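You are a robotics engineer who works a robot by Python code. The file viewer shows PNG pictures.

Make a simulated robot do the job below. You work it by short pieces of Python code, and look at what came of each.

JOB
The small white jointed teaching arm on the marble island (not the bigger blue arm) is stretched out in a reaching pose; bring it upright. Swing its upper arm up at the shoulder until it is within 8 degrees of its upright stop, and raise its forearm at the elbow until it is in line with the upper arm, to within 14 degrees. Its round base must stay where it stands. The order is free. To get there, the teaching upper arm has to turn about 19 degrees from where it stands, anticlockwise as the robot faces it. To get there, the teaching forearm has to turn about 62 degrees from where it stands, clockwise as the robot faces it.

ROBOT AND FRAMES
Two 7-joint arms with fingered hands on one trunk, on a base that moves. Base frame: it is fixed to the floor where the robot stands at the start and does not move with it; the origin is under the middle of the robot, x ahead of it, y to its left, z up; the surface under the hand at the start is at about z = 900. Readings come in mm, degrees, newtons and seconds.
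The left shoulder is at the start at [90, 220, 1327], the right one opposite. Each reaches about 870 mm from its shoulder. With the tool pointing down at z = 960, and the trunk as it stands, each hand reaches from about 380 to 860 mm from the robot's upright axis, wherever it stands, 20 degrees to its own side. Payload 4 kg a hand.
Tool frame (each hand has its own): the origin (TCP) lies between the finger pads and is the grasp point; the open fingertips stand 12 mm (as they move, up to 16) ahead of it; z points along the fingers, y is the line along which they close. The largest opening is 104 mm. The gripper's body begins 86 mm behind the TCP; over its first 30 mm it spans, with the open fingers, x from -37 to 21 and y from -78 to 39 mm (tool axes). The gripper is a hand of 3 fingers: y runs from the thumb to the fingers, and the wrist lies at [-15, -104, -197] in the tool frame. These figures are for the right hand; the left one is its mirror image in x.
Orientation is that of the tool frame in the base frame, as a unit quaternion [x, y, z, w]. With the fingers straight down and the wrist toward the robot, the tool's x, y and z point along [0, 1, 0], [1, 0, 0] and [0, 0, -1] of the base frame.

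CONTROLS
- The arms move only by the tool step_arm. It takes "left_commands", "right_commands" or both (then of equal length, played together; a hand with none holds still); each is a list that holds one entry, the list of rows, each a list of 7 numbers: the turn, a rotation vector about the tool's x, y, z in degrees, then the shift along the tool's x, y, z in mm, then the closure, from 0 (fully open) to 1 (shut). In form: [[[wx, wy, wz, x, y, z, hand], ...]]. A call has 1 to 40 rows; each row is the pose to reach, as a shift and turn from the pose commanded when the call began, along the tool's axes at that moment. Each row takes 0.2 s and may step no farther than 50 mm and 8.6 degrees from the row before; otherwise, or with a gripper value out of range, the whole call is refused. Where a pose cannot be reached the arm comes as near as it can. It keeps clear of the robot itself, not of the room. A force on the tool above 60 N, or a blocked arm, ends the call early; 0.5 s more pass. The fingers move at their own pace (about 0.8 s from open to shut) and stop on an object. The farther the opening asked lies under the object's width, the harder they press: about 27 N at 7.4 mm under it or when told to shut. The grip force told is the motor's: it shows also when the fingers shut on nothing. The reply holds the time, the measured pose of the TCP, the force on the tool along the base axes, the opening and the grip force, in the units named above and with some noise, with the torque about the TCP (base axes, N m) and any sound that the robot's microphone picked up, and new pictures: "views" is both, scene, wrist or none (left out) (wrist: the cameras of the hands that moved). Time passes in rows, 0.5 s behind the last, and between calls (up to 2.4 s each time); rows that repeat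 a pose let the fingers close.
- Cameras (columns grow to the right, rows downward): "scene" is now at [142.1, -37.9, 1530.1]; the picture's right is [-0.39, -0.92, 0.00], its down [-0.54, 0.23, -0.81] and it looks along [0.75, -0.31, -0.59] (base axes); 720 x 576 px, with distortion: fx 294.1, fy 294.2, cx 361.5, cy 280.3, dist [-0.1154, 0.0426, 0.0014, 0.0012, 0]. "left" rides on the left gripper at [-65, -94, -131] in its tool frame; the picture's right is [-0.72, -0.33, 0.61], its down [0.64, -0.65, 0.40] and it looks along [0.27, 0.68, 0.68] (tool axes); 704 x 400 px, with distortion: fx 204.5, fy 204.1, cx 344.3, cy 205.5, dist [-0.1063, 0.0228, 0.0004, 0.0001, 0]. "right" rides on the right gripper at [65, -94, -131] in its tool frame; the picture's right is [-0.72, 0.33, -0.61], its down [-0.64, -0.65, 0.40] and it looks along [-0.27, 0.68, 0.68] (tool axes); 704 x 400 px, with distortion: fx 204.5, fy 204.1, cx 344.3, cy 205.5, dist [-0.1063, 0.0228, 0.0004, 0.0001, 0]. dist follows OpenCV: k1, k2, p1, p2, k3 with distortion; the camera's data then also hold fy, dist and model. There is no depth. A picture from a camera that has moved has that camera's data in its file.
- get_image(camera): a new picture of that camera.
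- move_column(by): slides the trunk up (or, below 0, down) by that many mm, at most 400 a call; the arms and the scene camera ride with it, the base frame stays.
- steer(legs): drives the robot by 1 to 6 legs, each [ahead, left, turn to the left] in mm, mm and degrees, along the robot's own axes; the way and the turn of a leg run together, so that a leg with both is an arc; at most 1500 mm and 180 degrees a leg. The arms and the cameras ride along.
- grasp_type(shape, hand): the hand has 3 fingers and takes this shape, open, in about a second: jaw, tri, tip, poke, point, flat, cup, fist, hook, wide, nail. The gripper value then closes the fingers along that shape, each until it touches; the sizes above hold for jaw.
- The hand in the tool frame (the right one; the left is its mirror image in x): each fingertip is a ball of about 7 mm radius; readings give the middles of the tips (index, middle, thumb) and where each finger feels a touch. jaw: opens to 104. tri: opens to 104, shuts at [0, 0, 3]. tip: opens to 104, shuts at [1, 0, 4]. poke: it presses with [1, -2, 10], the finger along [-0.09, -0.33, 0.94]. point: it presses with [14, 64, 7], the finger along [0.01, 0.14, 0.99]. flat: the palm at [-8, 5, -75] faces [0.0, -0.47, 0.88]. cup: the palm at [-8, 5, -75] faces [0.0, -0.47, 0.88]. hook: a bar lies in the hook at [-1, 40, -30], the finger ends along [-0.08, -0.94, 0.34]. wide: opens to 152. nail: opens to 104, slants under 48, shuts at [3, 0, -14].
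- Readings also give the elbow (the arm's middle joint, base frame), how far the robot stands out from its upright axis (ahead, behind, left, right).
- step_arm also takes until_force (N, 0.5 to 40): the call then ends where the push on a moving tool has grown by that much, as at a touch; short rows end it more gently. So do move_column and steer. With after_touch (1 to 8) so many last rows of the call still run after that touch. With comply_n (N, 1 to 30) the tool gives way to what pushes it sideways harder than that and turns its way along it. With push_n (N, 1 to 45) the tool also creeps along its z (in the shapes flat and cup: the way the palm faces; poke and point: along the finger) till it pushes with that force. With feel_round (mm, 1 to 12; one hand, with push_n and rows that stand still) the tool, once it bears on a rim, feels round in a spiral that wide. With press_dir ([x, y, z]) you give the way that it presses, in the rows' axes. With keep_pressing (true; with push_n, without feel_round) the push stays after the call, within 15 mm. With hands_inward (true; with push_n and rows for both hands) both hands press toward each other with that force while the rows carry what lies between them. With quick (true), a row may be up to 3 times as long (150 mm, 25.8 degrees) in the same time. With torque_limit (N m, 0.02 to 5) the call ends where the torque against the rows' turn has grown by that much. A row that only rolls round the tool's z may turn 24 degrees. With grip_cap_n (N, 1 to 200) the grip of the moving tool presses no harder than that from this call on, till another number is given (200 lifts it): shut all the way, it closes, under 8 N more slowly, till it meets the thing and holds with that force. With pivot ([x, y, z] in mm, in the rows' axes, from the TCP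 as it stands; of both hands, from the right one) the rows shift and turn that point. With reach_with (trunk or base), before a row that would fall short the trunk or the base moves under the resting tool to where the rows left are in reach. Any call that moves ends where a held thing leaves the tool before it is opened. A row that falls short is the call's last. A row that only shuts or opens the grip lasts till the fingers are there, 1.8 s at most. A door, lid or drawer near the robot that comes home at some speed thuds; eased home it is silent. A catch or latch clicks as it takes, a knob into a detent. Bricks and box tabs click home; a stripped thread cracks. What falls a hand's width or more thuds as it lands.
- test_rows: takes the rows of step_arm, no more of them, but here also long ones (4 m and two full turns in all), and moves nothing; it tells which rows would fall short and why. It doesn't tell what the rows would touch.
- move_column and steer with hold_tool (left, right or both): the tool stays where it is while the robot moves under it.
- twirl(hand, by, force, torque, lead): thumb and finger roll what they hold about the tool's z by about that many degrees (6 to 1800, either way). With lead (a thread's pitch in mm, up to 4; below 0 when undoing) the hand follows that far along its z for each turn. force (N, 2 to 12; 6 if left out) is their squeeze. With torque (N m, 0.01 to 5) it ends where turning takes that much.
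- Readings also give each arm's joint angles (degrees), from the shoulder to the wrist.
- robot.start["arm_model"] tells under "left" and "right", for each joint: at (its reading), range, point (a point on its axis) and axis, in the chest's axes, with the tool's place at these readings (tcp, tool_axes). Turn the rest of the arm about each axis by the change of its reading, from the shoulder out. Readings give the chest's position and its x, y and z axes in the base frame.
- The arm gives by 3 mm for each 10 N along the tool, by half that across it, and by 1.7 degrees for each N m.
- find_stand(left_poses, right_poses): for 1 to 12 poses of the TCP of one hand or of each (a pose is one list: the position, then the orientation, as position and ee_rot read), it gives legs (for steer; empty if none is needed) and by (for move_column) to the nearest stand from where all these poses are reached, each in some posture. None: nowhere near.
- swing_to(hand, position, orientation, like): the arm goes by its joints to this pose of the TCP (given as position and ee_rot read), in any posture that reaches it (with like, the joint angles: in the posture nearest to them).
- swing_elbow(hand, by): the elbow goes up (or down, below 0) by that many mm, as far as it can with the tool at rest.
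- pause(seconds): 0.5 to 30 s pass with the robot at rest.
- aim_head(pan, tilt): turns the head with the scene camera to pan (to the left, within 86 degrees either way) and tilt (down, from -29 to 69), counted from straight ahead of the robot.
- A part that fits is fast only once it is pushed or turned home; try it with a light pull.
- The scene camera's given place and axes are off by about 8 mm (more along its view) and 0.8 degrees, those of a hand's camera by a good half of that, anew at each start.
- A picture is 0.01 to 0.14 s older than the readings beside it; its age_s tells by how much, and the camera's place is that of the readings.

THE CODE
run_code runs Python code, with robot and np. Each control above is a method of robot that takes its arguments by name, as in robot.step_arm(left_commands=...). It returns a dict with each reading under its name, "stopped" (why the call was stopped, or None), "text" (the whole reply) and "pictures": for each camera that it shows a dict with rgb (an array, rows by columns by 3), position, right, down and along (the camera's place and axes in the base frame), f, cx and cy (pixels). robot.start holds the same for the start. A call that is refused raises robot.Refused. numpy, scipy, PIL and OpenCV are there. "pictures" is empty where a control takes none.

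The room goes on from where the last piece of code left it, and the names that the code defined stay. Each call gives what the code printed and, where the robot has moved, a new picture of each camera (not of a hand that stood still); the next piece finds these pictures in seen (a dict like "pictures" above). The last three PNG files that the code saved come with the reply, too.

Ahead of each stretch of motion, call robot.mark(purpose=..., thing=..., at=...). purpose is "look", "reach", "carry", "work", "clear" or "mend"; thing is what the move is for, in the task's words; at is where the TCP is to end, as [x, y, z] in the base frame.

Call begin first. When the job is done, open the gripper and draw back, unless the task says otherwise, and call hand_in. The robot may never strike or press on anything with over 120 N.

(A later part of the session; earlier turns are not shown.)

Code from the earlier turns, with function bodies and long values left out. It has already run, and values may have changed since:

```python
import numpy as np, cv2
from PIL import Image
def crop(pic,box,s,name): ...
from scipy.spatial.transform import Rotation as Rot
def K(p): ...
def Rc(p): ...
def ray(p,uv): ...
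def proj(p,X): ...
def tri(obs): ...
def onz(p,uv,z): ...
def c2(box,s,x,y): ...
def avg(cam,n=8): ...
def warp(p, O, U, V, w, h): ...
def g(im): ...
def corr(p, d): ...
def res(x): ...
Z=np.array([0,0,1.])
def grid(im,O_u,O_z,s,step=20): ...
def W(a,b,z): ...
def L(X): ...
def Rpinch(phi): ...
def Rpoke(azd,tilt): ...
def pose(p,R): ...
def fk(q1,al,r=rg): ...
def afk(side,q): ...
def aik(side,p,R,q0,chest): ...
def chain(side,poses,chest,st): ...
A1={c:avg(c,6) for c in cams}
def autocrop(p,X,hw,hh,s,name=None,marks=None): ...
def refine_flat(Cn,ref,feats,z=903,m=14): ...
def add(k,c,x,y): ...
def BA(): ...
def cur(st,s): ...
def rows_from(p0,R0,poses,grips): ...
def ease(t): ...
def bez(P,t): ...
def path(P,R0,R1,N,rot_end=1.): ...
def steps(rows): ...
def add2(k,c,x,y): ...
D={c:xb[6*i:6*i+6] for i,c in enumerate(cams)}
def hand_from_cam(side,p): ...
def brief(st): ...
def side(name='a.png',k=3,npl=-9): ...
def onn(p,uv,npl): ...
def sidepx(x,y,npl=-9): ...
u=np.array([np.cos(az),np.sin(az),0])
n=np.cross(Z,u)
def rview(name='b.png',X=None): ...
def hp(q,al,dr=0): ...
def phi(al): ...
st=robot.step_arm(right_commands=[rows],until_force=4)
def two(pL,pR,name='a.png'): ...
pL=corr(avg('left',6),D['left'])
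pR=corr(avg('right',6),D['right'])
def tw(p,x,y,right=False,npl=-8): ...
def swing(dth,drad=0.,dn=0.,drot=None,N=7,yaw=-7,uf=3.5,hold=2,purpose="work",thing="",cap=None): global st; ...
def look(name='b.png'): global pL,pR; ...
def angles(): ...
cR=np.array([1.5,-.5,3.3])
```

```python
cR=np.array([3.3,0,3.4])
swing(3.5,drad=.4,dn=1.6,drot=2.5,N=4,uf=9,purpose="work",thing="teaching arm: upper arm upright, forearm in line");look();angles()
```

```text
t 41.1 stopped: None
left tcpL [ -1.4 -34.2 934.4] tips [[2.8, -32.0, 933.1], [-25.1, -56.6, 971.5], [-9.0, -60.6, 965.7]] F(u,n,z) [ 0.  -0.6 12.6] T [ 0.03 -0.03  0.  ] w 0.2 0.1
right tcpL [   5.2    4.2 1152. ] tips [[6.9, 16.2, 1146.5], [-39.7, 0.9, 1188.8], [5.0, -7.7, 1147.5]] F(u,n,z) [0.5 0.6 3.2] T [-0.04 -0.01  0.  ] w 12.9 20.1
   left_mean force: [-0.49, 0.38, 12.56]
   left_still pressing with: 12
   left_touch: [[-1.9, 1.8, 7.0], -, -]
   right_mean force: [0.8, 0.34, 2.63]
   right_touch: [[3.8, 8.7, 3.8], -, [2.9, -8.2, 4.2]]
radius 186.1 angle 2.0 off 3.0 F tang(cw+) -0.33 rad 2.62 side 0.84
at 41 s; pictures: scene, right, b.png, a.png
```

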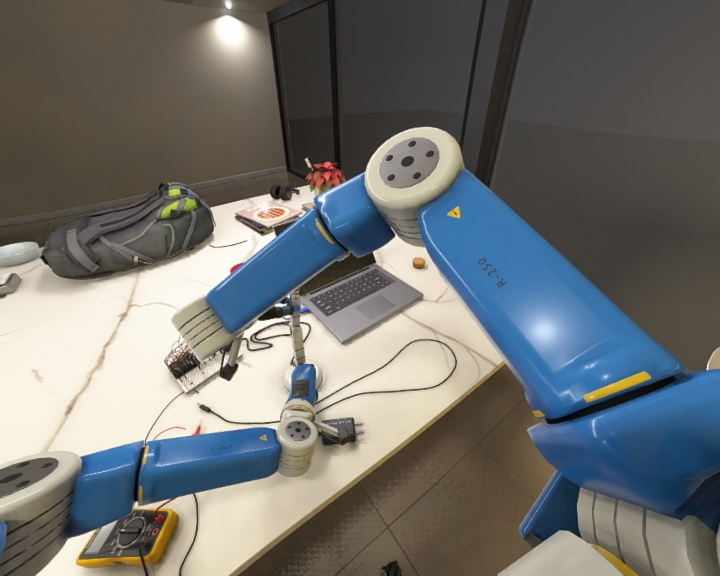

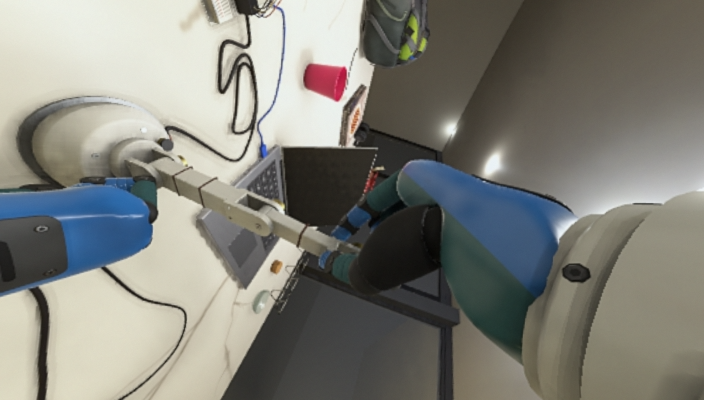

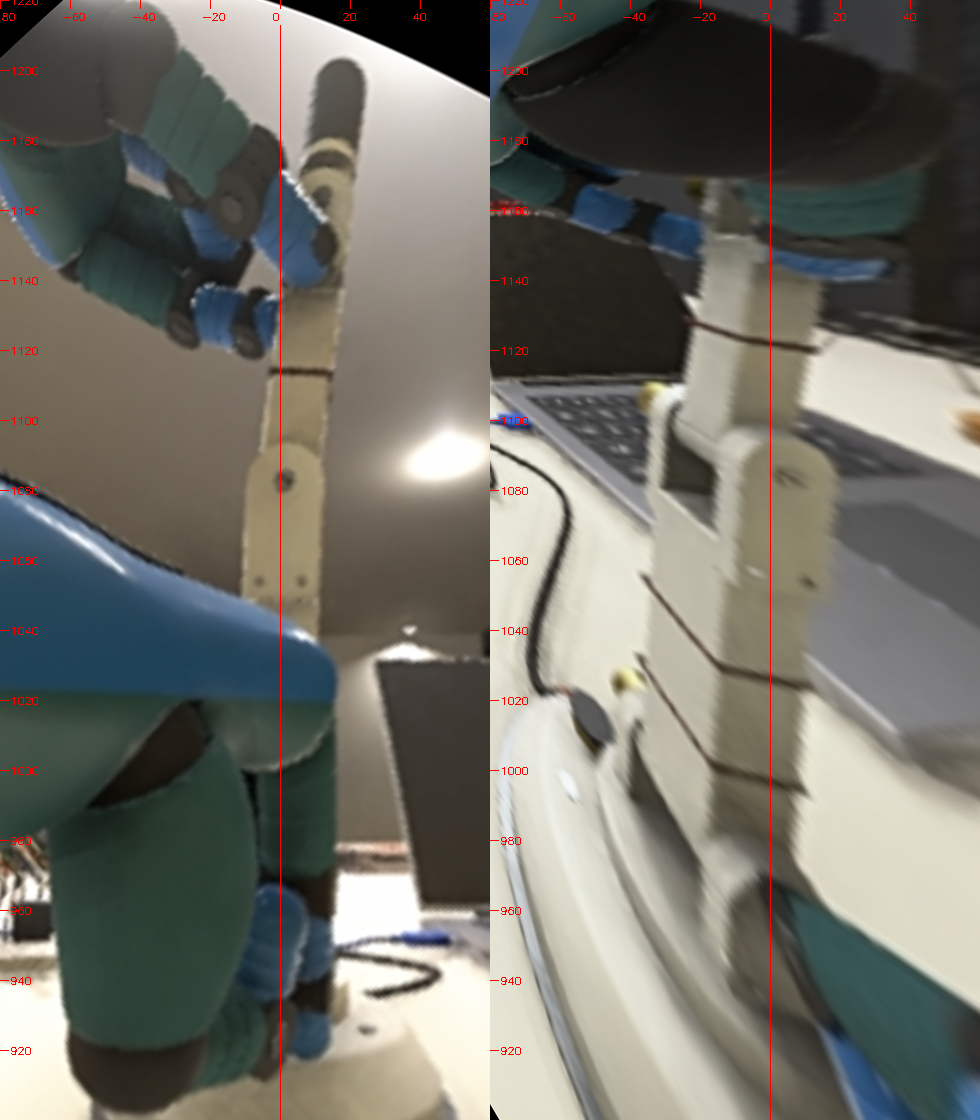

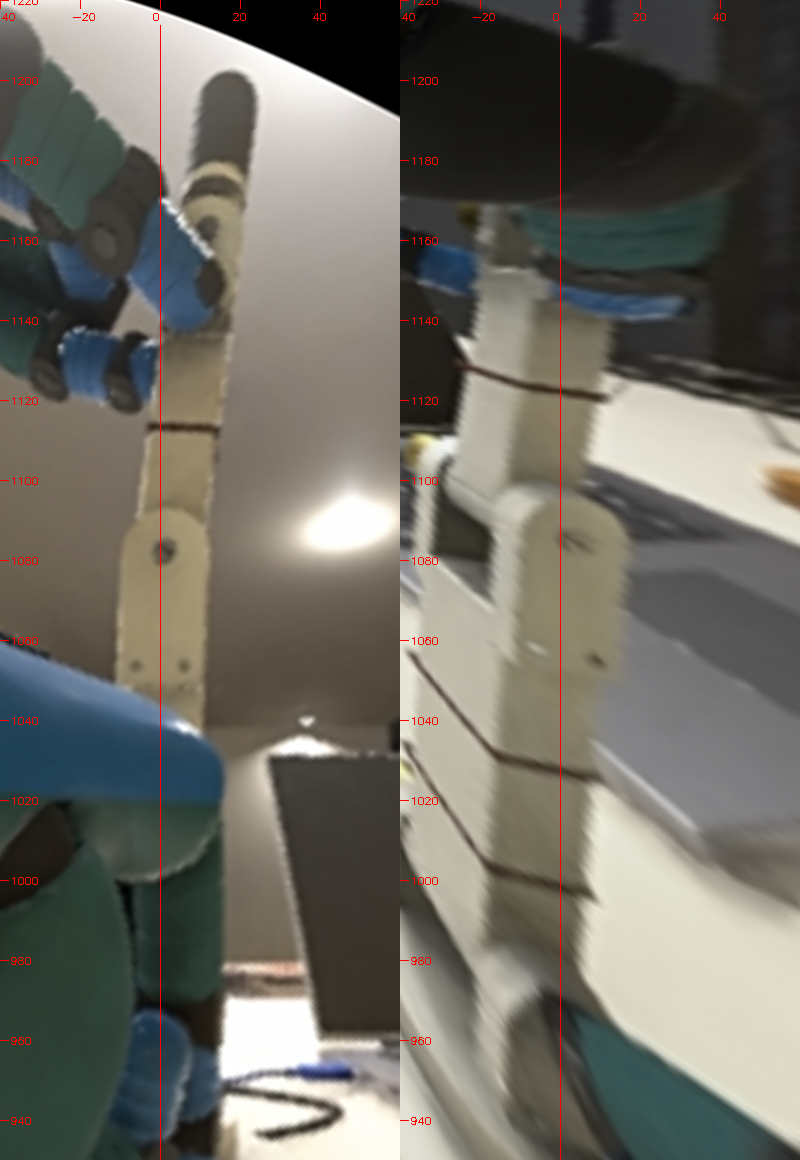

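```python
pr,Rr=cur(st,'right')
zz=[0,0,0,-3,-10,-22,-37,-52,-62,-66];gg=[.75,.6,.5,.45,.4,.4,.4,.4,.4,.4]
robot.mark(purpose="clear",thing="teaching arm's forearm",at=list(map(float,pr-66*Rr[:,2])))
st=robot.step_arm(right_commands=[[[0,0,0,0,0,z_,g_] for z_,g_ in zip(zz,gg)]]);brief(st);look();angles()
```

```text
t 45.9 stopped: None
left tcpL [ -2.  -32.6 934.6] tips [[2.2, -30.4, 933.3], [-25.8, -55.0, 971.6], [-9.8, -59.0, 965.9]] F(u,n,z) [ 0.2 -0.7 13.2] T [ 0.02 -0.08 -0.01] w 0.2 0.1
right tcpL [ -50.     3.8 1182.8] tips [[-46.5, 41.7, 1181.1], [-85.3, -1.1, 1214.1], [-47.1, -35.0, 1180.7]] F(u,n,z) [-0.6  0.2  0.1] T [-0.01 -0.01  0.  ] w 62.9 0.1
   left_still pressing with: 12
   left_touch: [[-2.4, 1.7, 6.3], -, -]
at 46 s; pictures: scene, right, b.png, a.png
```

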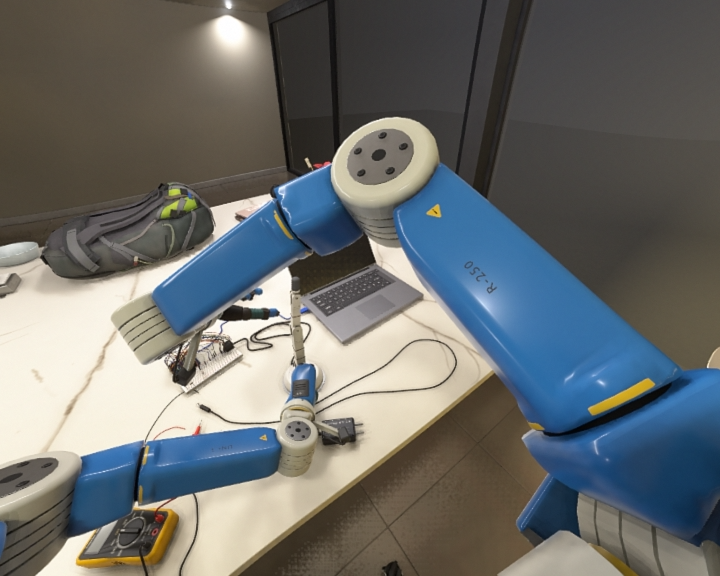

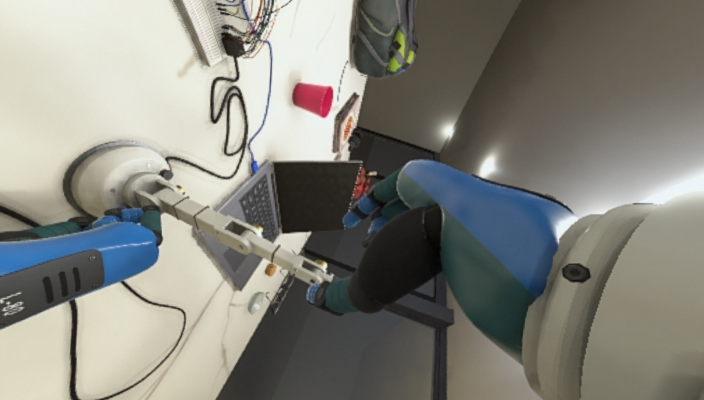

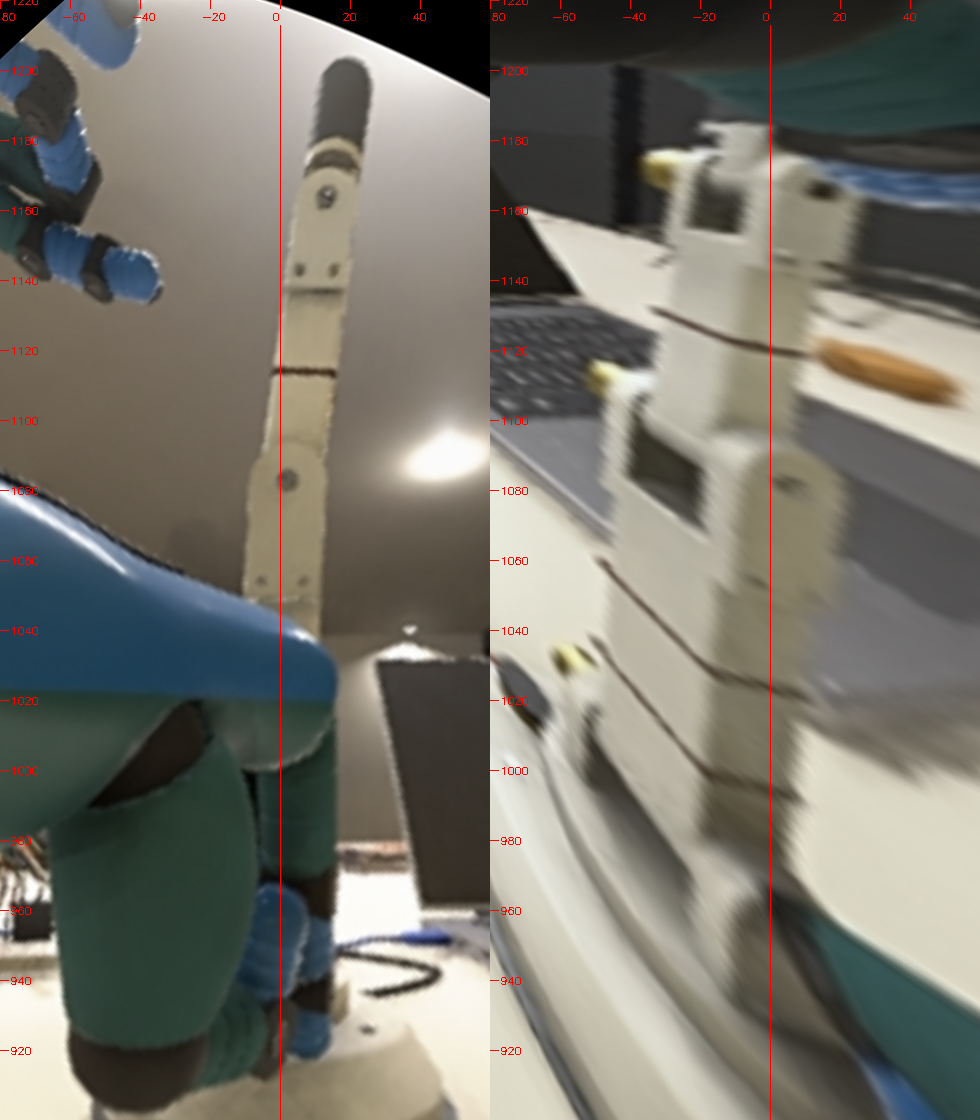

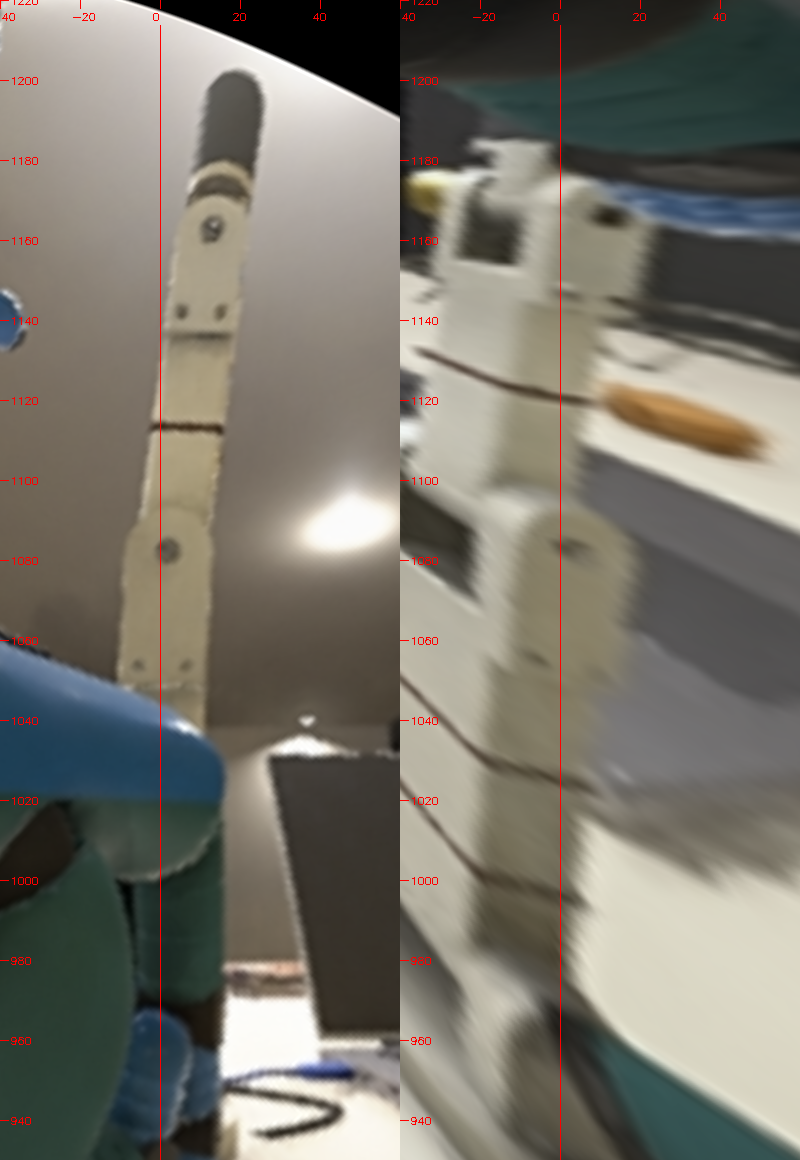

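```python
pl,Rl=cur(st,'left');pr,Rr=cur(st,'right');N=18
endL=W(-110,-130,1060);endR=np.array([680,-250,1280.])
Rdown=np.column_stack([[0,1,0],[1,0,0],[0,0,-1]]).astype(float)
lp=path([pl,pl+30*Z-18*n,W(-40,-100,1010),endL],Rl,Rl,N)
rp=path([pr,W(-85,-50,1260),W(-50,-150,1310),endR],Rr,Rdown,N)
lrows=rows_from(pl,Rl,lp,[0]*N);rrows=rows_from(pr,Rr,rp,np.r_[[.4]*5,np.linspace(.35,0,N-5)])
print(steps(lrows),steps(rrows))
for (p,R),g_ in zip(rp,rrows): print(L(p+R@np.array([0,58*(1-g_[6])+7,4])).round(),end=' ')
t=robot.test_rows(left_commands=[lrows],right_commands=[rrows]);print(t['text'])
if 'every row is in reach' in t['text']:
    robot.mark(purpose="clear",thing="teaching arm",at=list(map(float,endR)))
    st=robot.step_arm(left_commands=[lrows],right_commands=[rrows]);brief(st)
    pS=corr(avg('scene',6),D['scene']);pL=corr(avg('left',6),D['left']);pR=corr(avg('right',6),D['right'])
    ims=[]
    for p in (pS,pL,pR):
        im=grid(warp(p,W(-70,-8,1230),u/3,-Z/3,420,1050),-70,1230,3,20);cv2.line(im,(210,25),(210,1050),(255,0,0));ims.append(im)
    Image.fromarray(np.hstack(ims)).save('a.png')
    ims=[warp(p,W(-80,80,927),u*.3,-n*.3,530,530) for p in (corr(A1['scene'],D['scene']),pS)]
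    Image.fromarray(np.hstack(ims)).save('b.png')
    Image.fromarray(np.hstack([np.clip(A1['scene']['rgb'],0,255).astype(np.uint8),np.clip(pS['rgb'],0,255).astype(np.uint8)])).save('c.png')
```

```text
(np.float64(17.9), np.float64(0.0)) (np.float64(28.0), np.float64(5.1))
[ -48.   44. 1183.] [ -50.   40. 1189.] [ -53.   33. 1198.] [ -55.   23. 1209.] [ -57.   11. 1222.] [-5.600e+01 -1.000e+00  1.235e+03] [ -52.  -15. 1248.] [ -44.  -30. 1260.] [ -31.  -46. 1270.] [ -14.  -61. 1278.] [   8.  -74. 1283.] [  33.  -84. 1286.] [  60.  -93. 1286.] [  88.  -98. 1285.] [ 113. -102. 1282.] [ 134. -103. 1279.] [ 149. -103. 1277.] [ 154. -101. 1276.] every row is in reach
left fingertips at the last pose, as now bent (base frame): [[657.0, -6.0, 1052.0], [625.0, 14.0, 1090.0], [626.0, -2.0, 1085.0]]
right fingertips at the last pose, as now bent (base frame): [[716.0, -251.0, 1278.0], [674.0, -260.0, 1329.0], [639.0, -251.0, 1279.0]]
t 50.0 stopped: None
left tcpL [-108.2 -128.  1052.2] tips [[-105.4, -126.2, 1050.3], [-131.6, -149.9, 1089.7], [-115.6, -154.0, 1083.8]] F(u,n,z) [0.4 0.1 0.6] T [ 0.    0.04 -0.01] w 0.2 0.0
right tcpL [ 139.9 -162.7 1278.9] tips [[154.8, -106.3, 1276.9], [147.7, -169.3, 1325.2], [125.2, -219.5, 1276.7]] F(u,n,z) [-0.4 -0.5 -0.3] T [-0.01  0.02 -0.03] w 99.0 0.1
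at 50 s; pictures: scene, right, left, a.png, b.png, c.png
```

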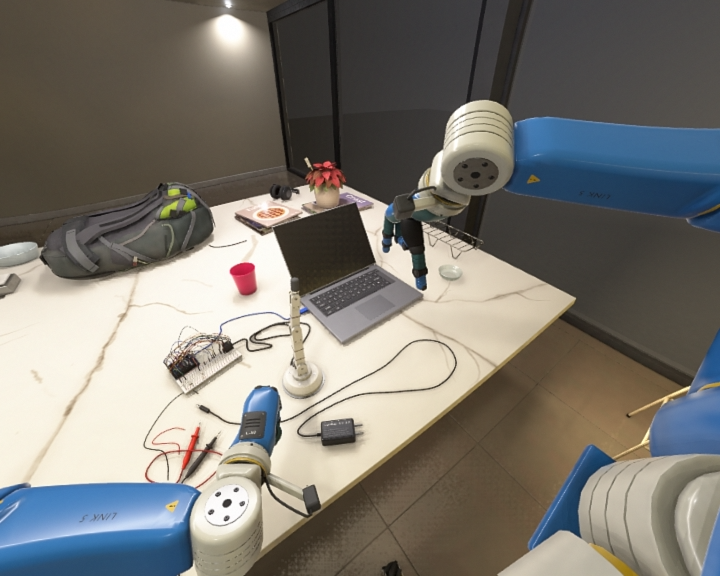

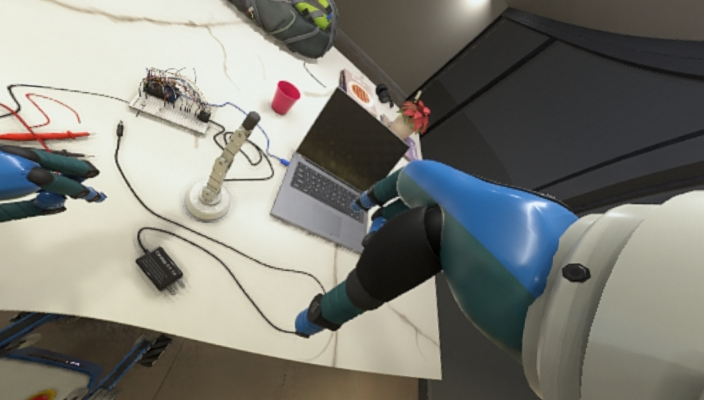

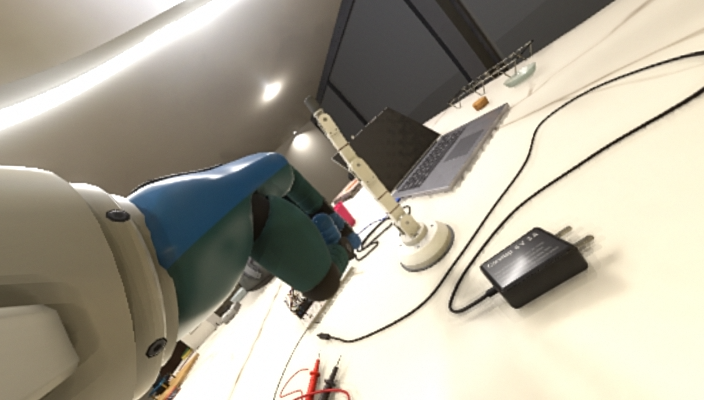

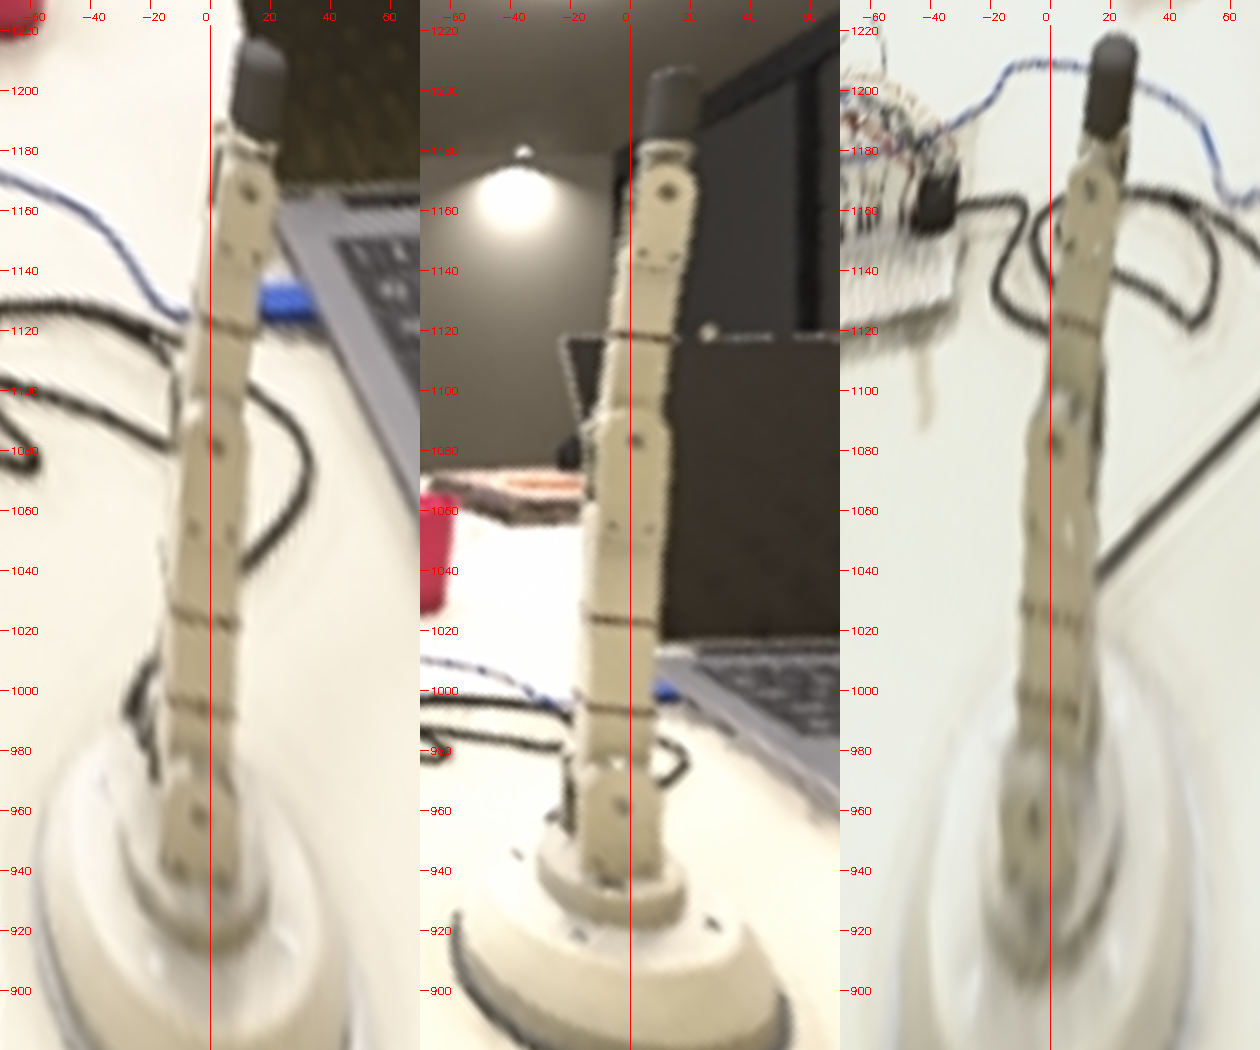

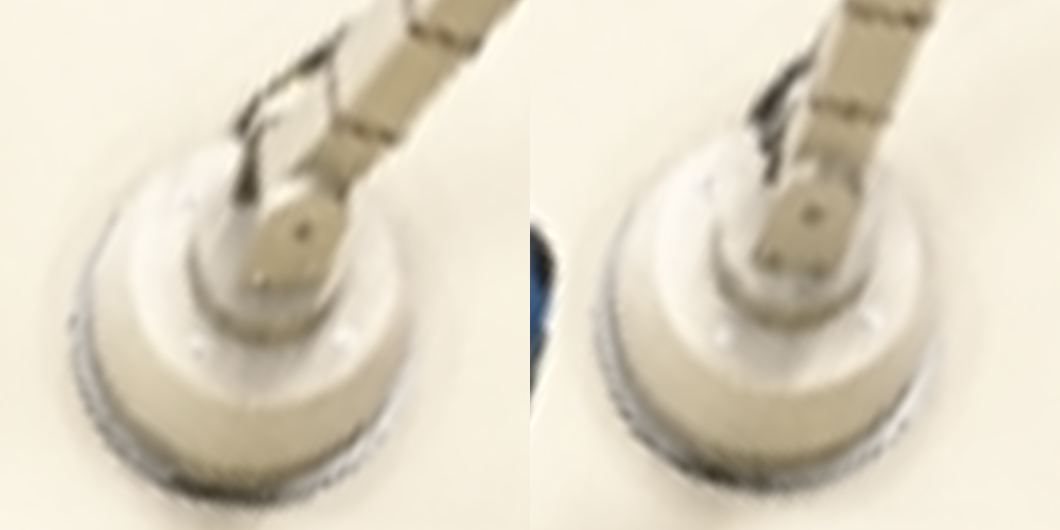

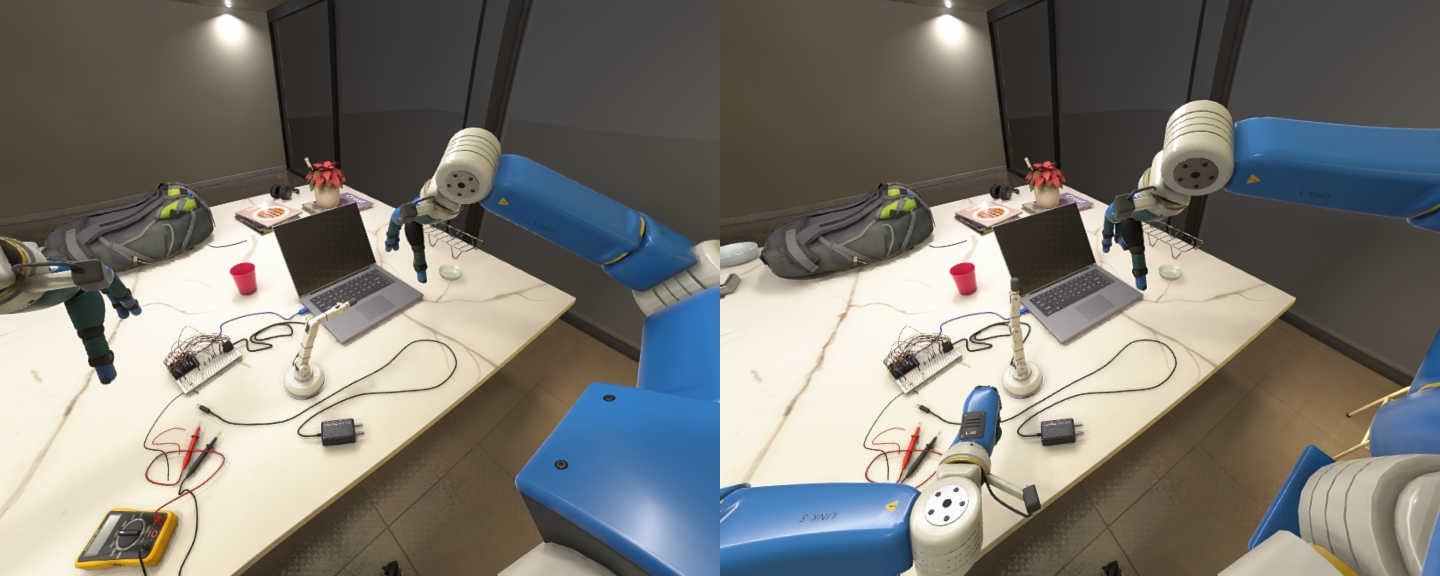

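```python
def fp(p,k,x,y): return proj(p,W(-70+(x-420*k)/3,-8,1230-y/3))[0]
J={}
for nm,v in {'shoulder':[(199,817),(622,806),(1033,818)],'elbow':[(214,446),(635,441),(1053,443)],'wrist':[(249,192),(668,191),(1091,188)]}.items():
    X,r=tri([(p,fp(p,k,*q)) for k,(p,q) in enumerate(zip((pS,pL,pR),v))]);J[nm]=L(X);print(nm,J[nm].round(1),np.abs(r).max())
ya=np.radians(-8);e=np.array([np.cos(ya),np.sin(ya),0])
a=J['elbow']-J['shoulder'];b=J['wrist']-J['elbow']
q1=np.degrees(np.arctan2(a@e,a[2]));al=np.degrees(np.arctan2(b@e,b[2]));print('upper arm',q1.round(1),'forearm',al.round(1),'elbow',(al-q1).round(1))
```

```text
shoulder [ -4.7 -11.5 963.1] 0.3
elbow [   1.1   -8.9 1083. ] 0.2
wrist [  13.2   -7.4 1166.2] 0.3
upper arm 2.6 forearm 8.1 elbow 5.5
at 50 s; pictures: none, as the robot has not moved
```

Request:
hand_in()

```text
Handed in.
```

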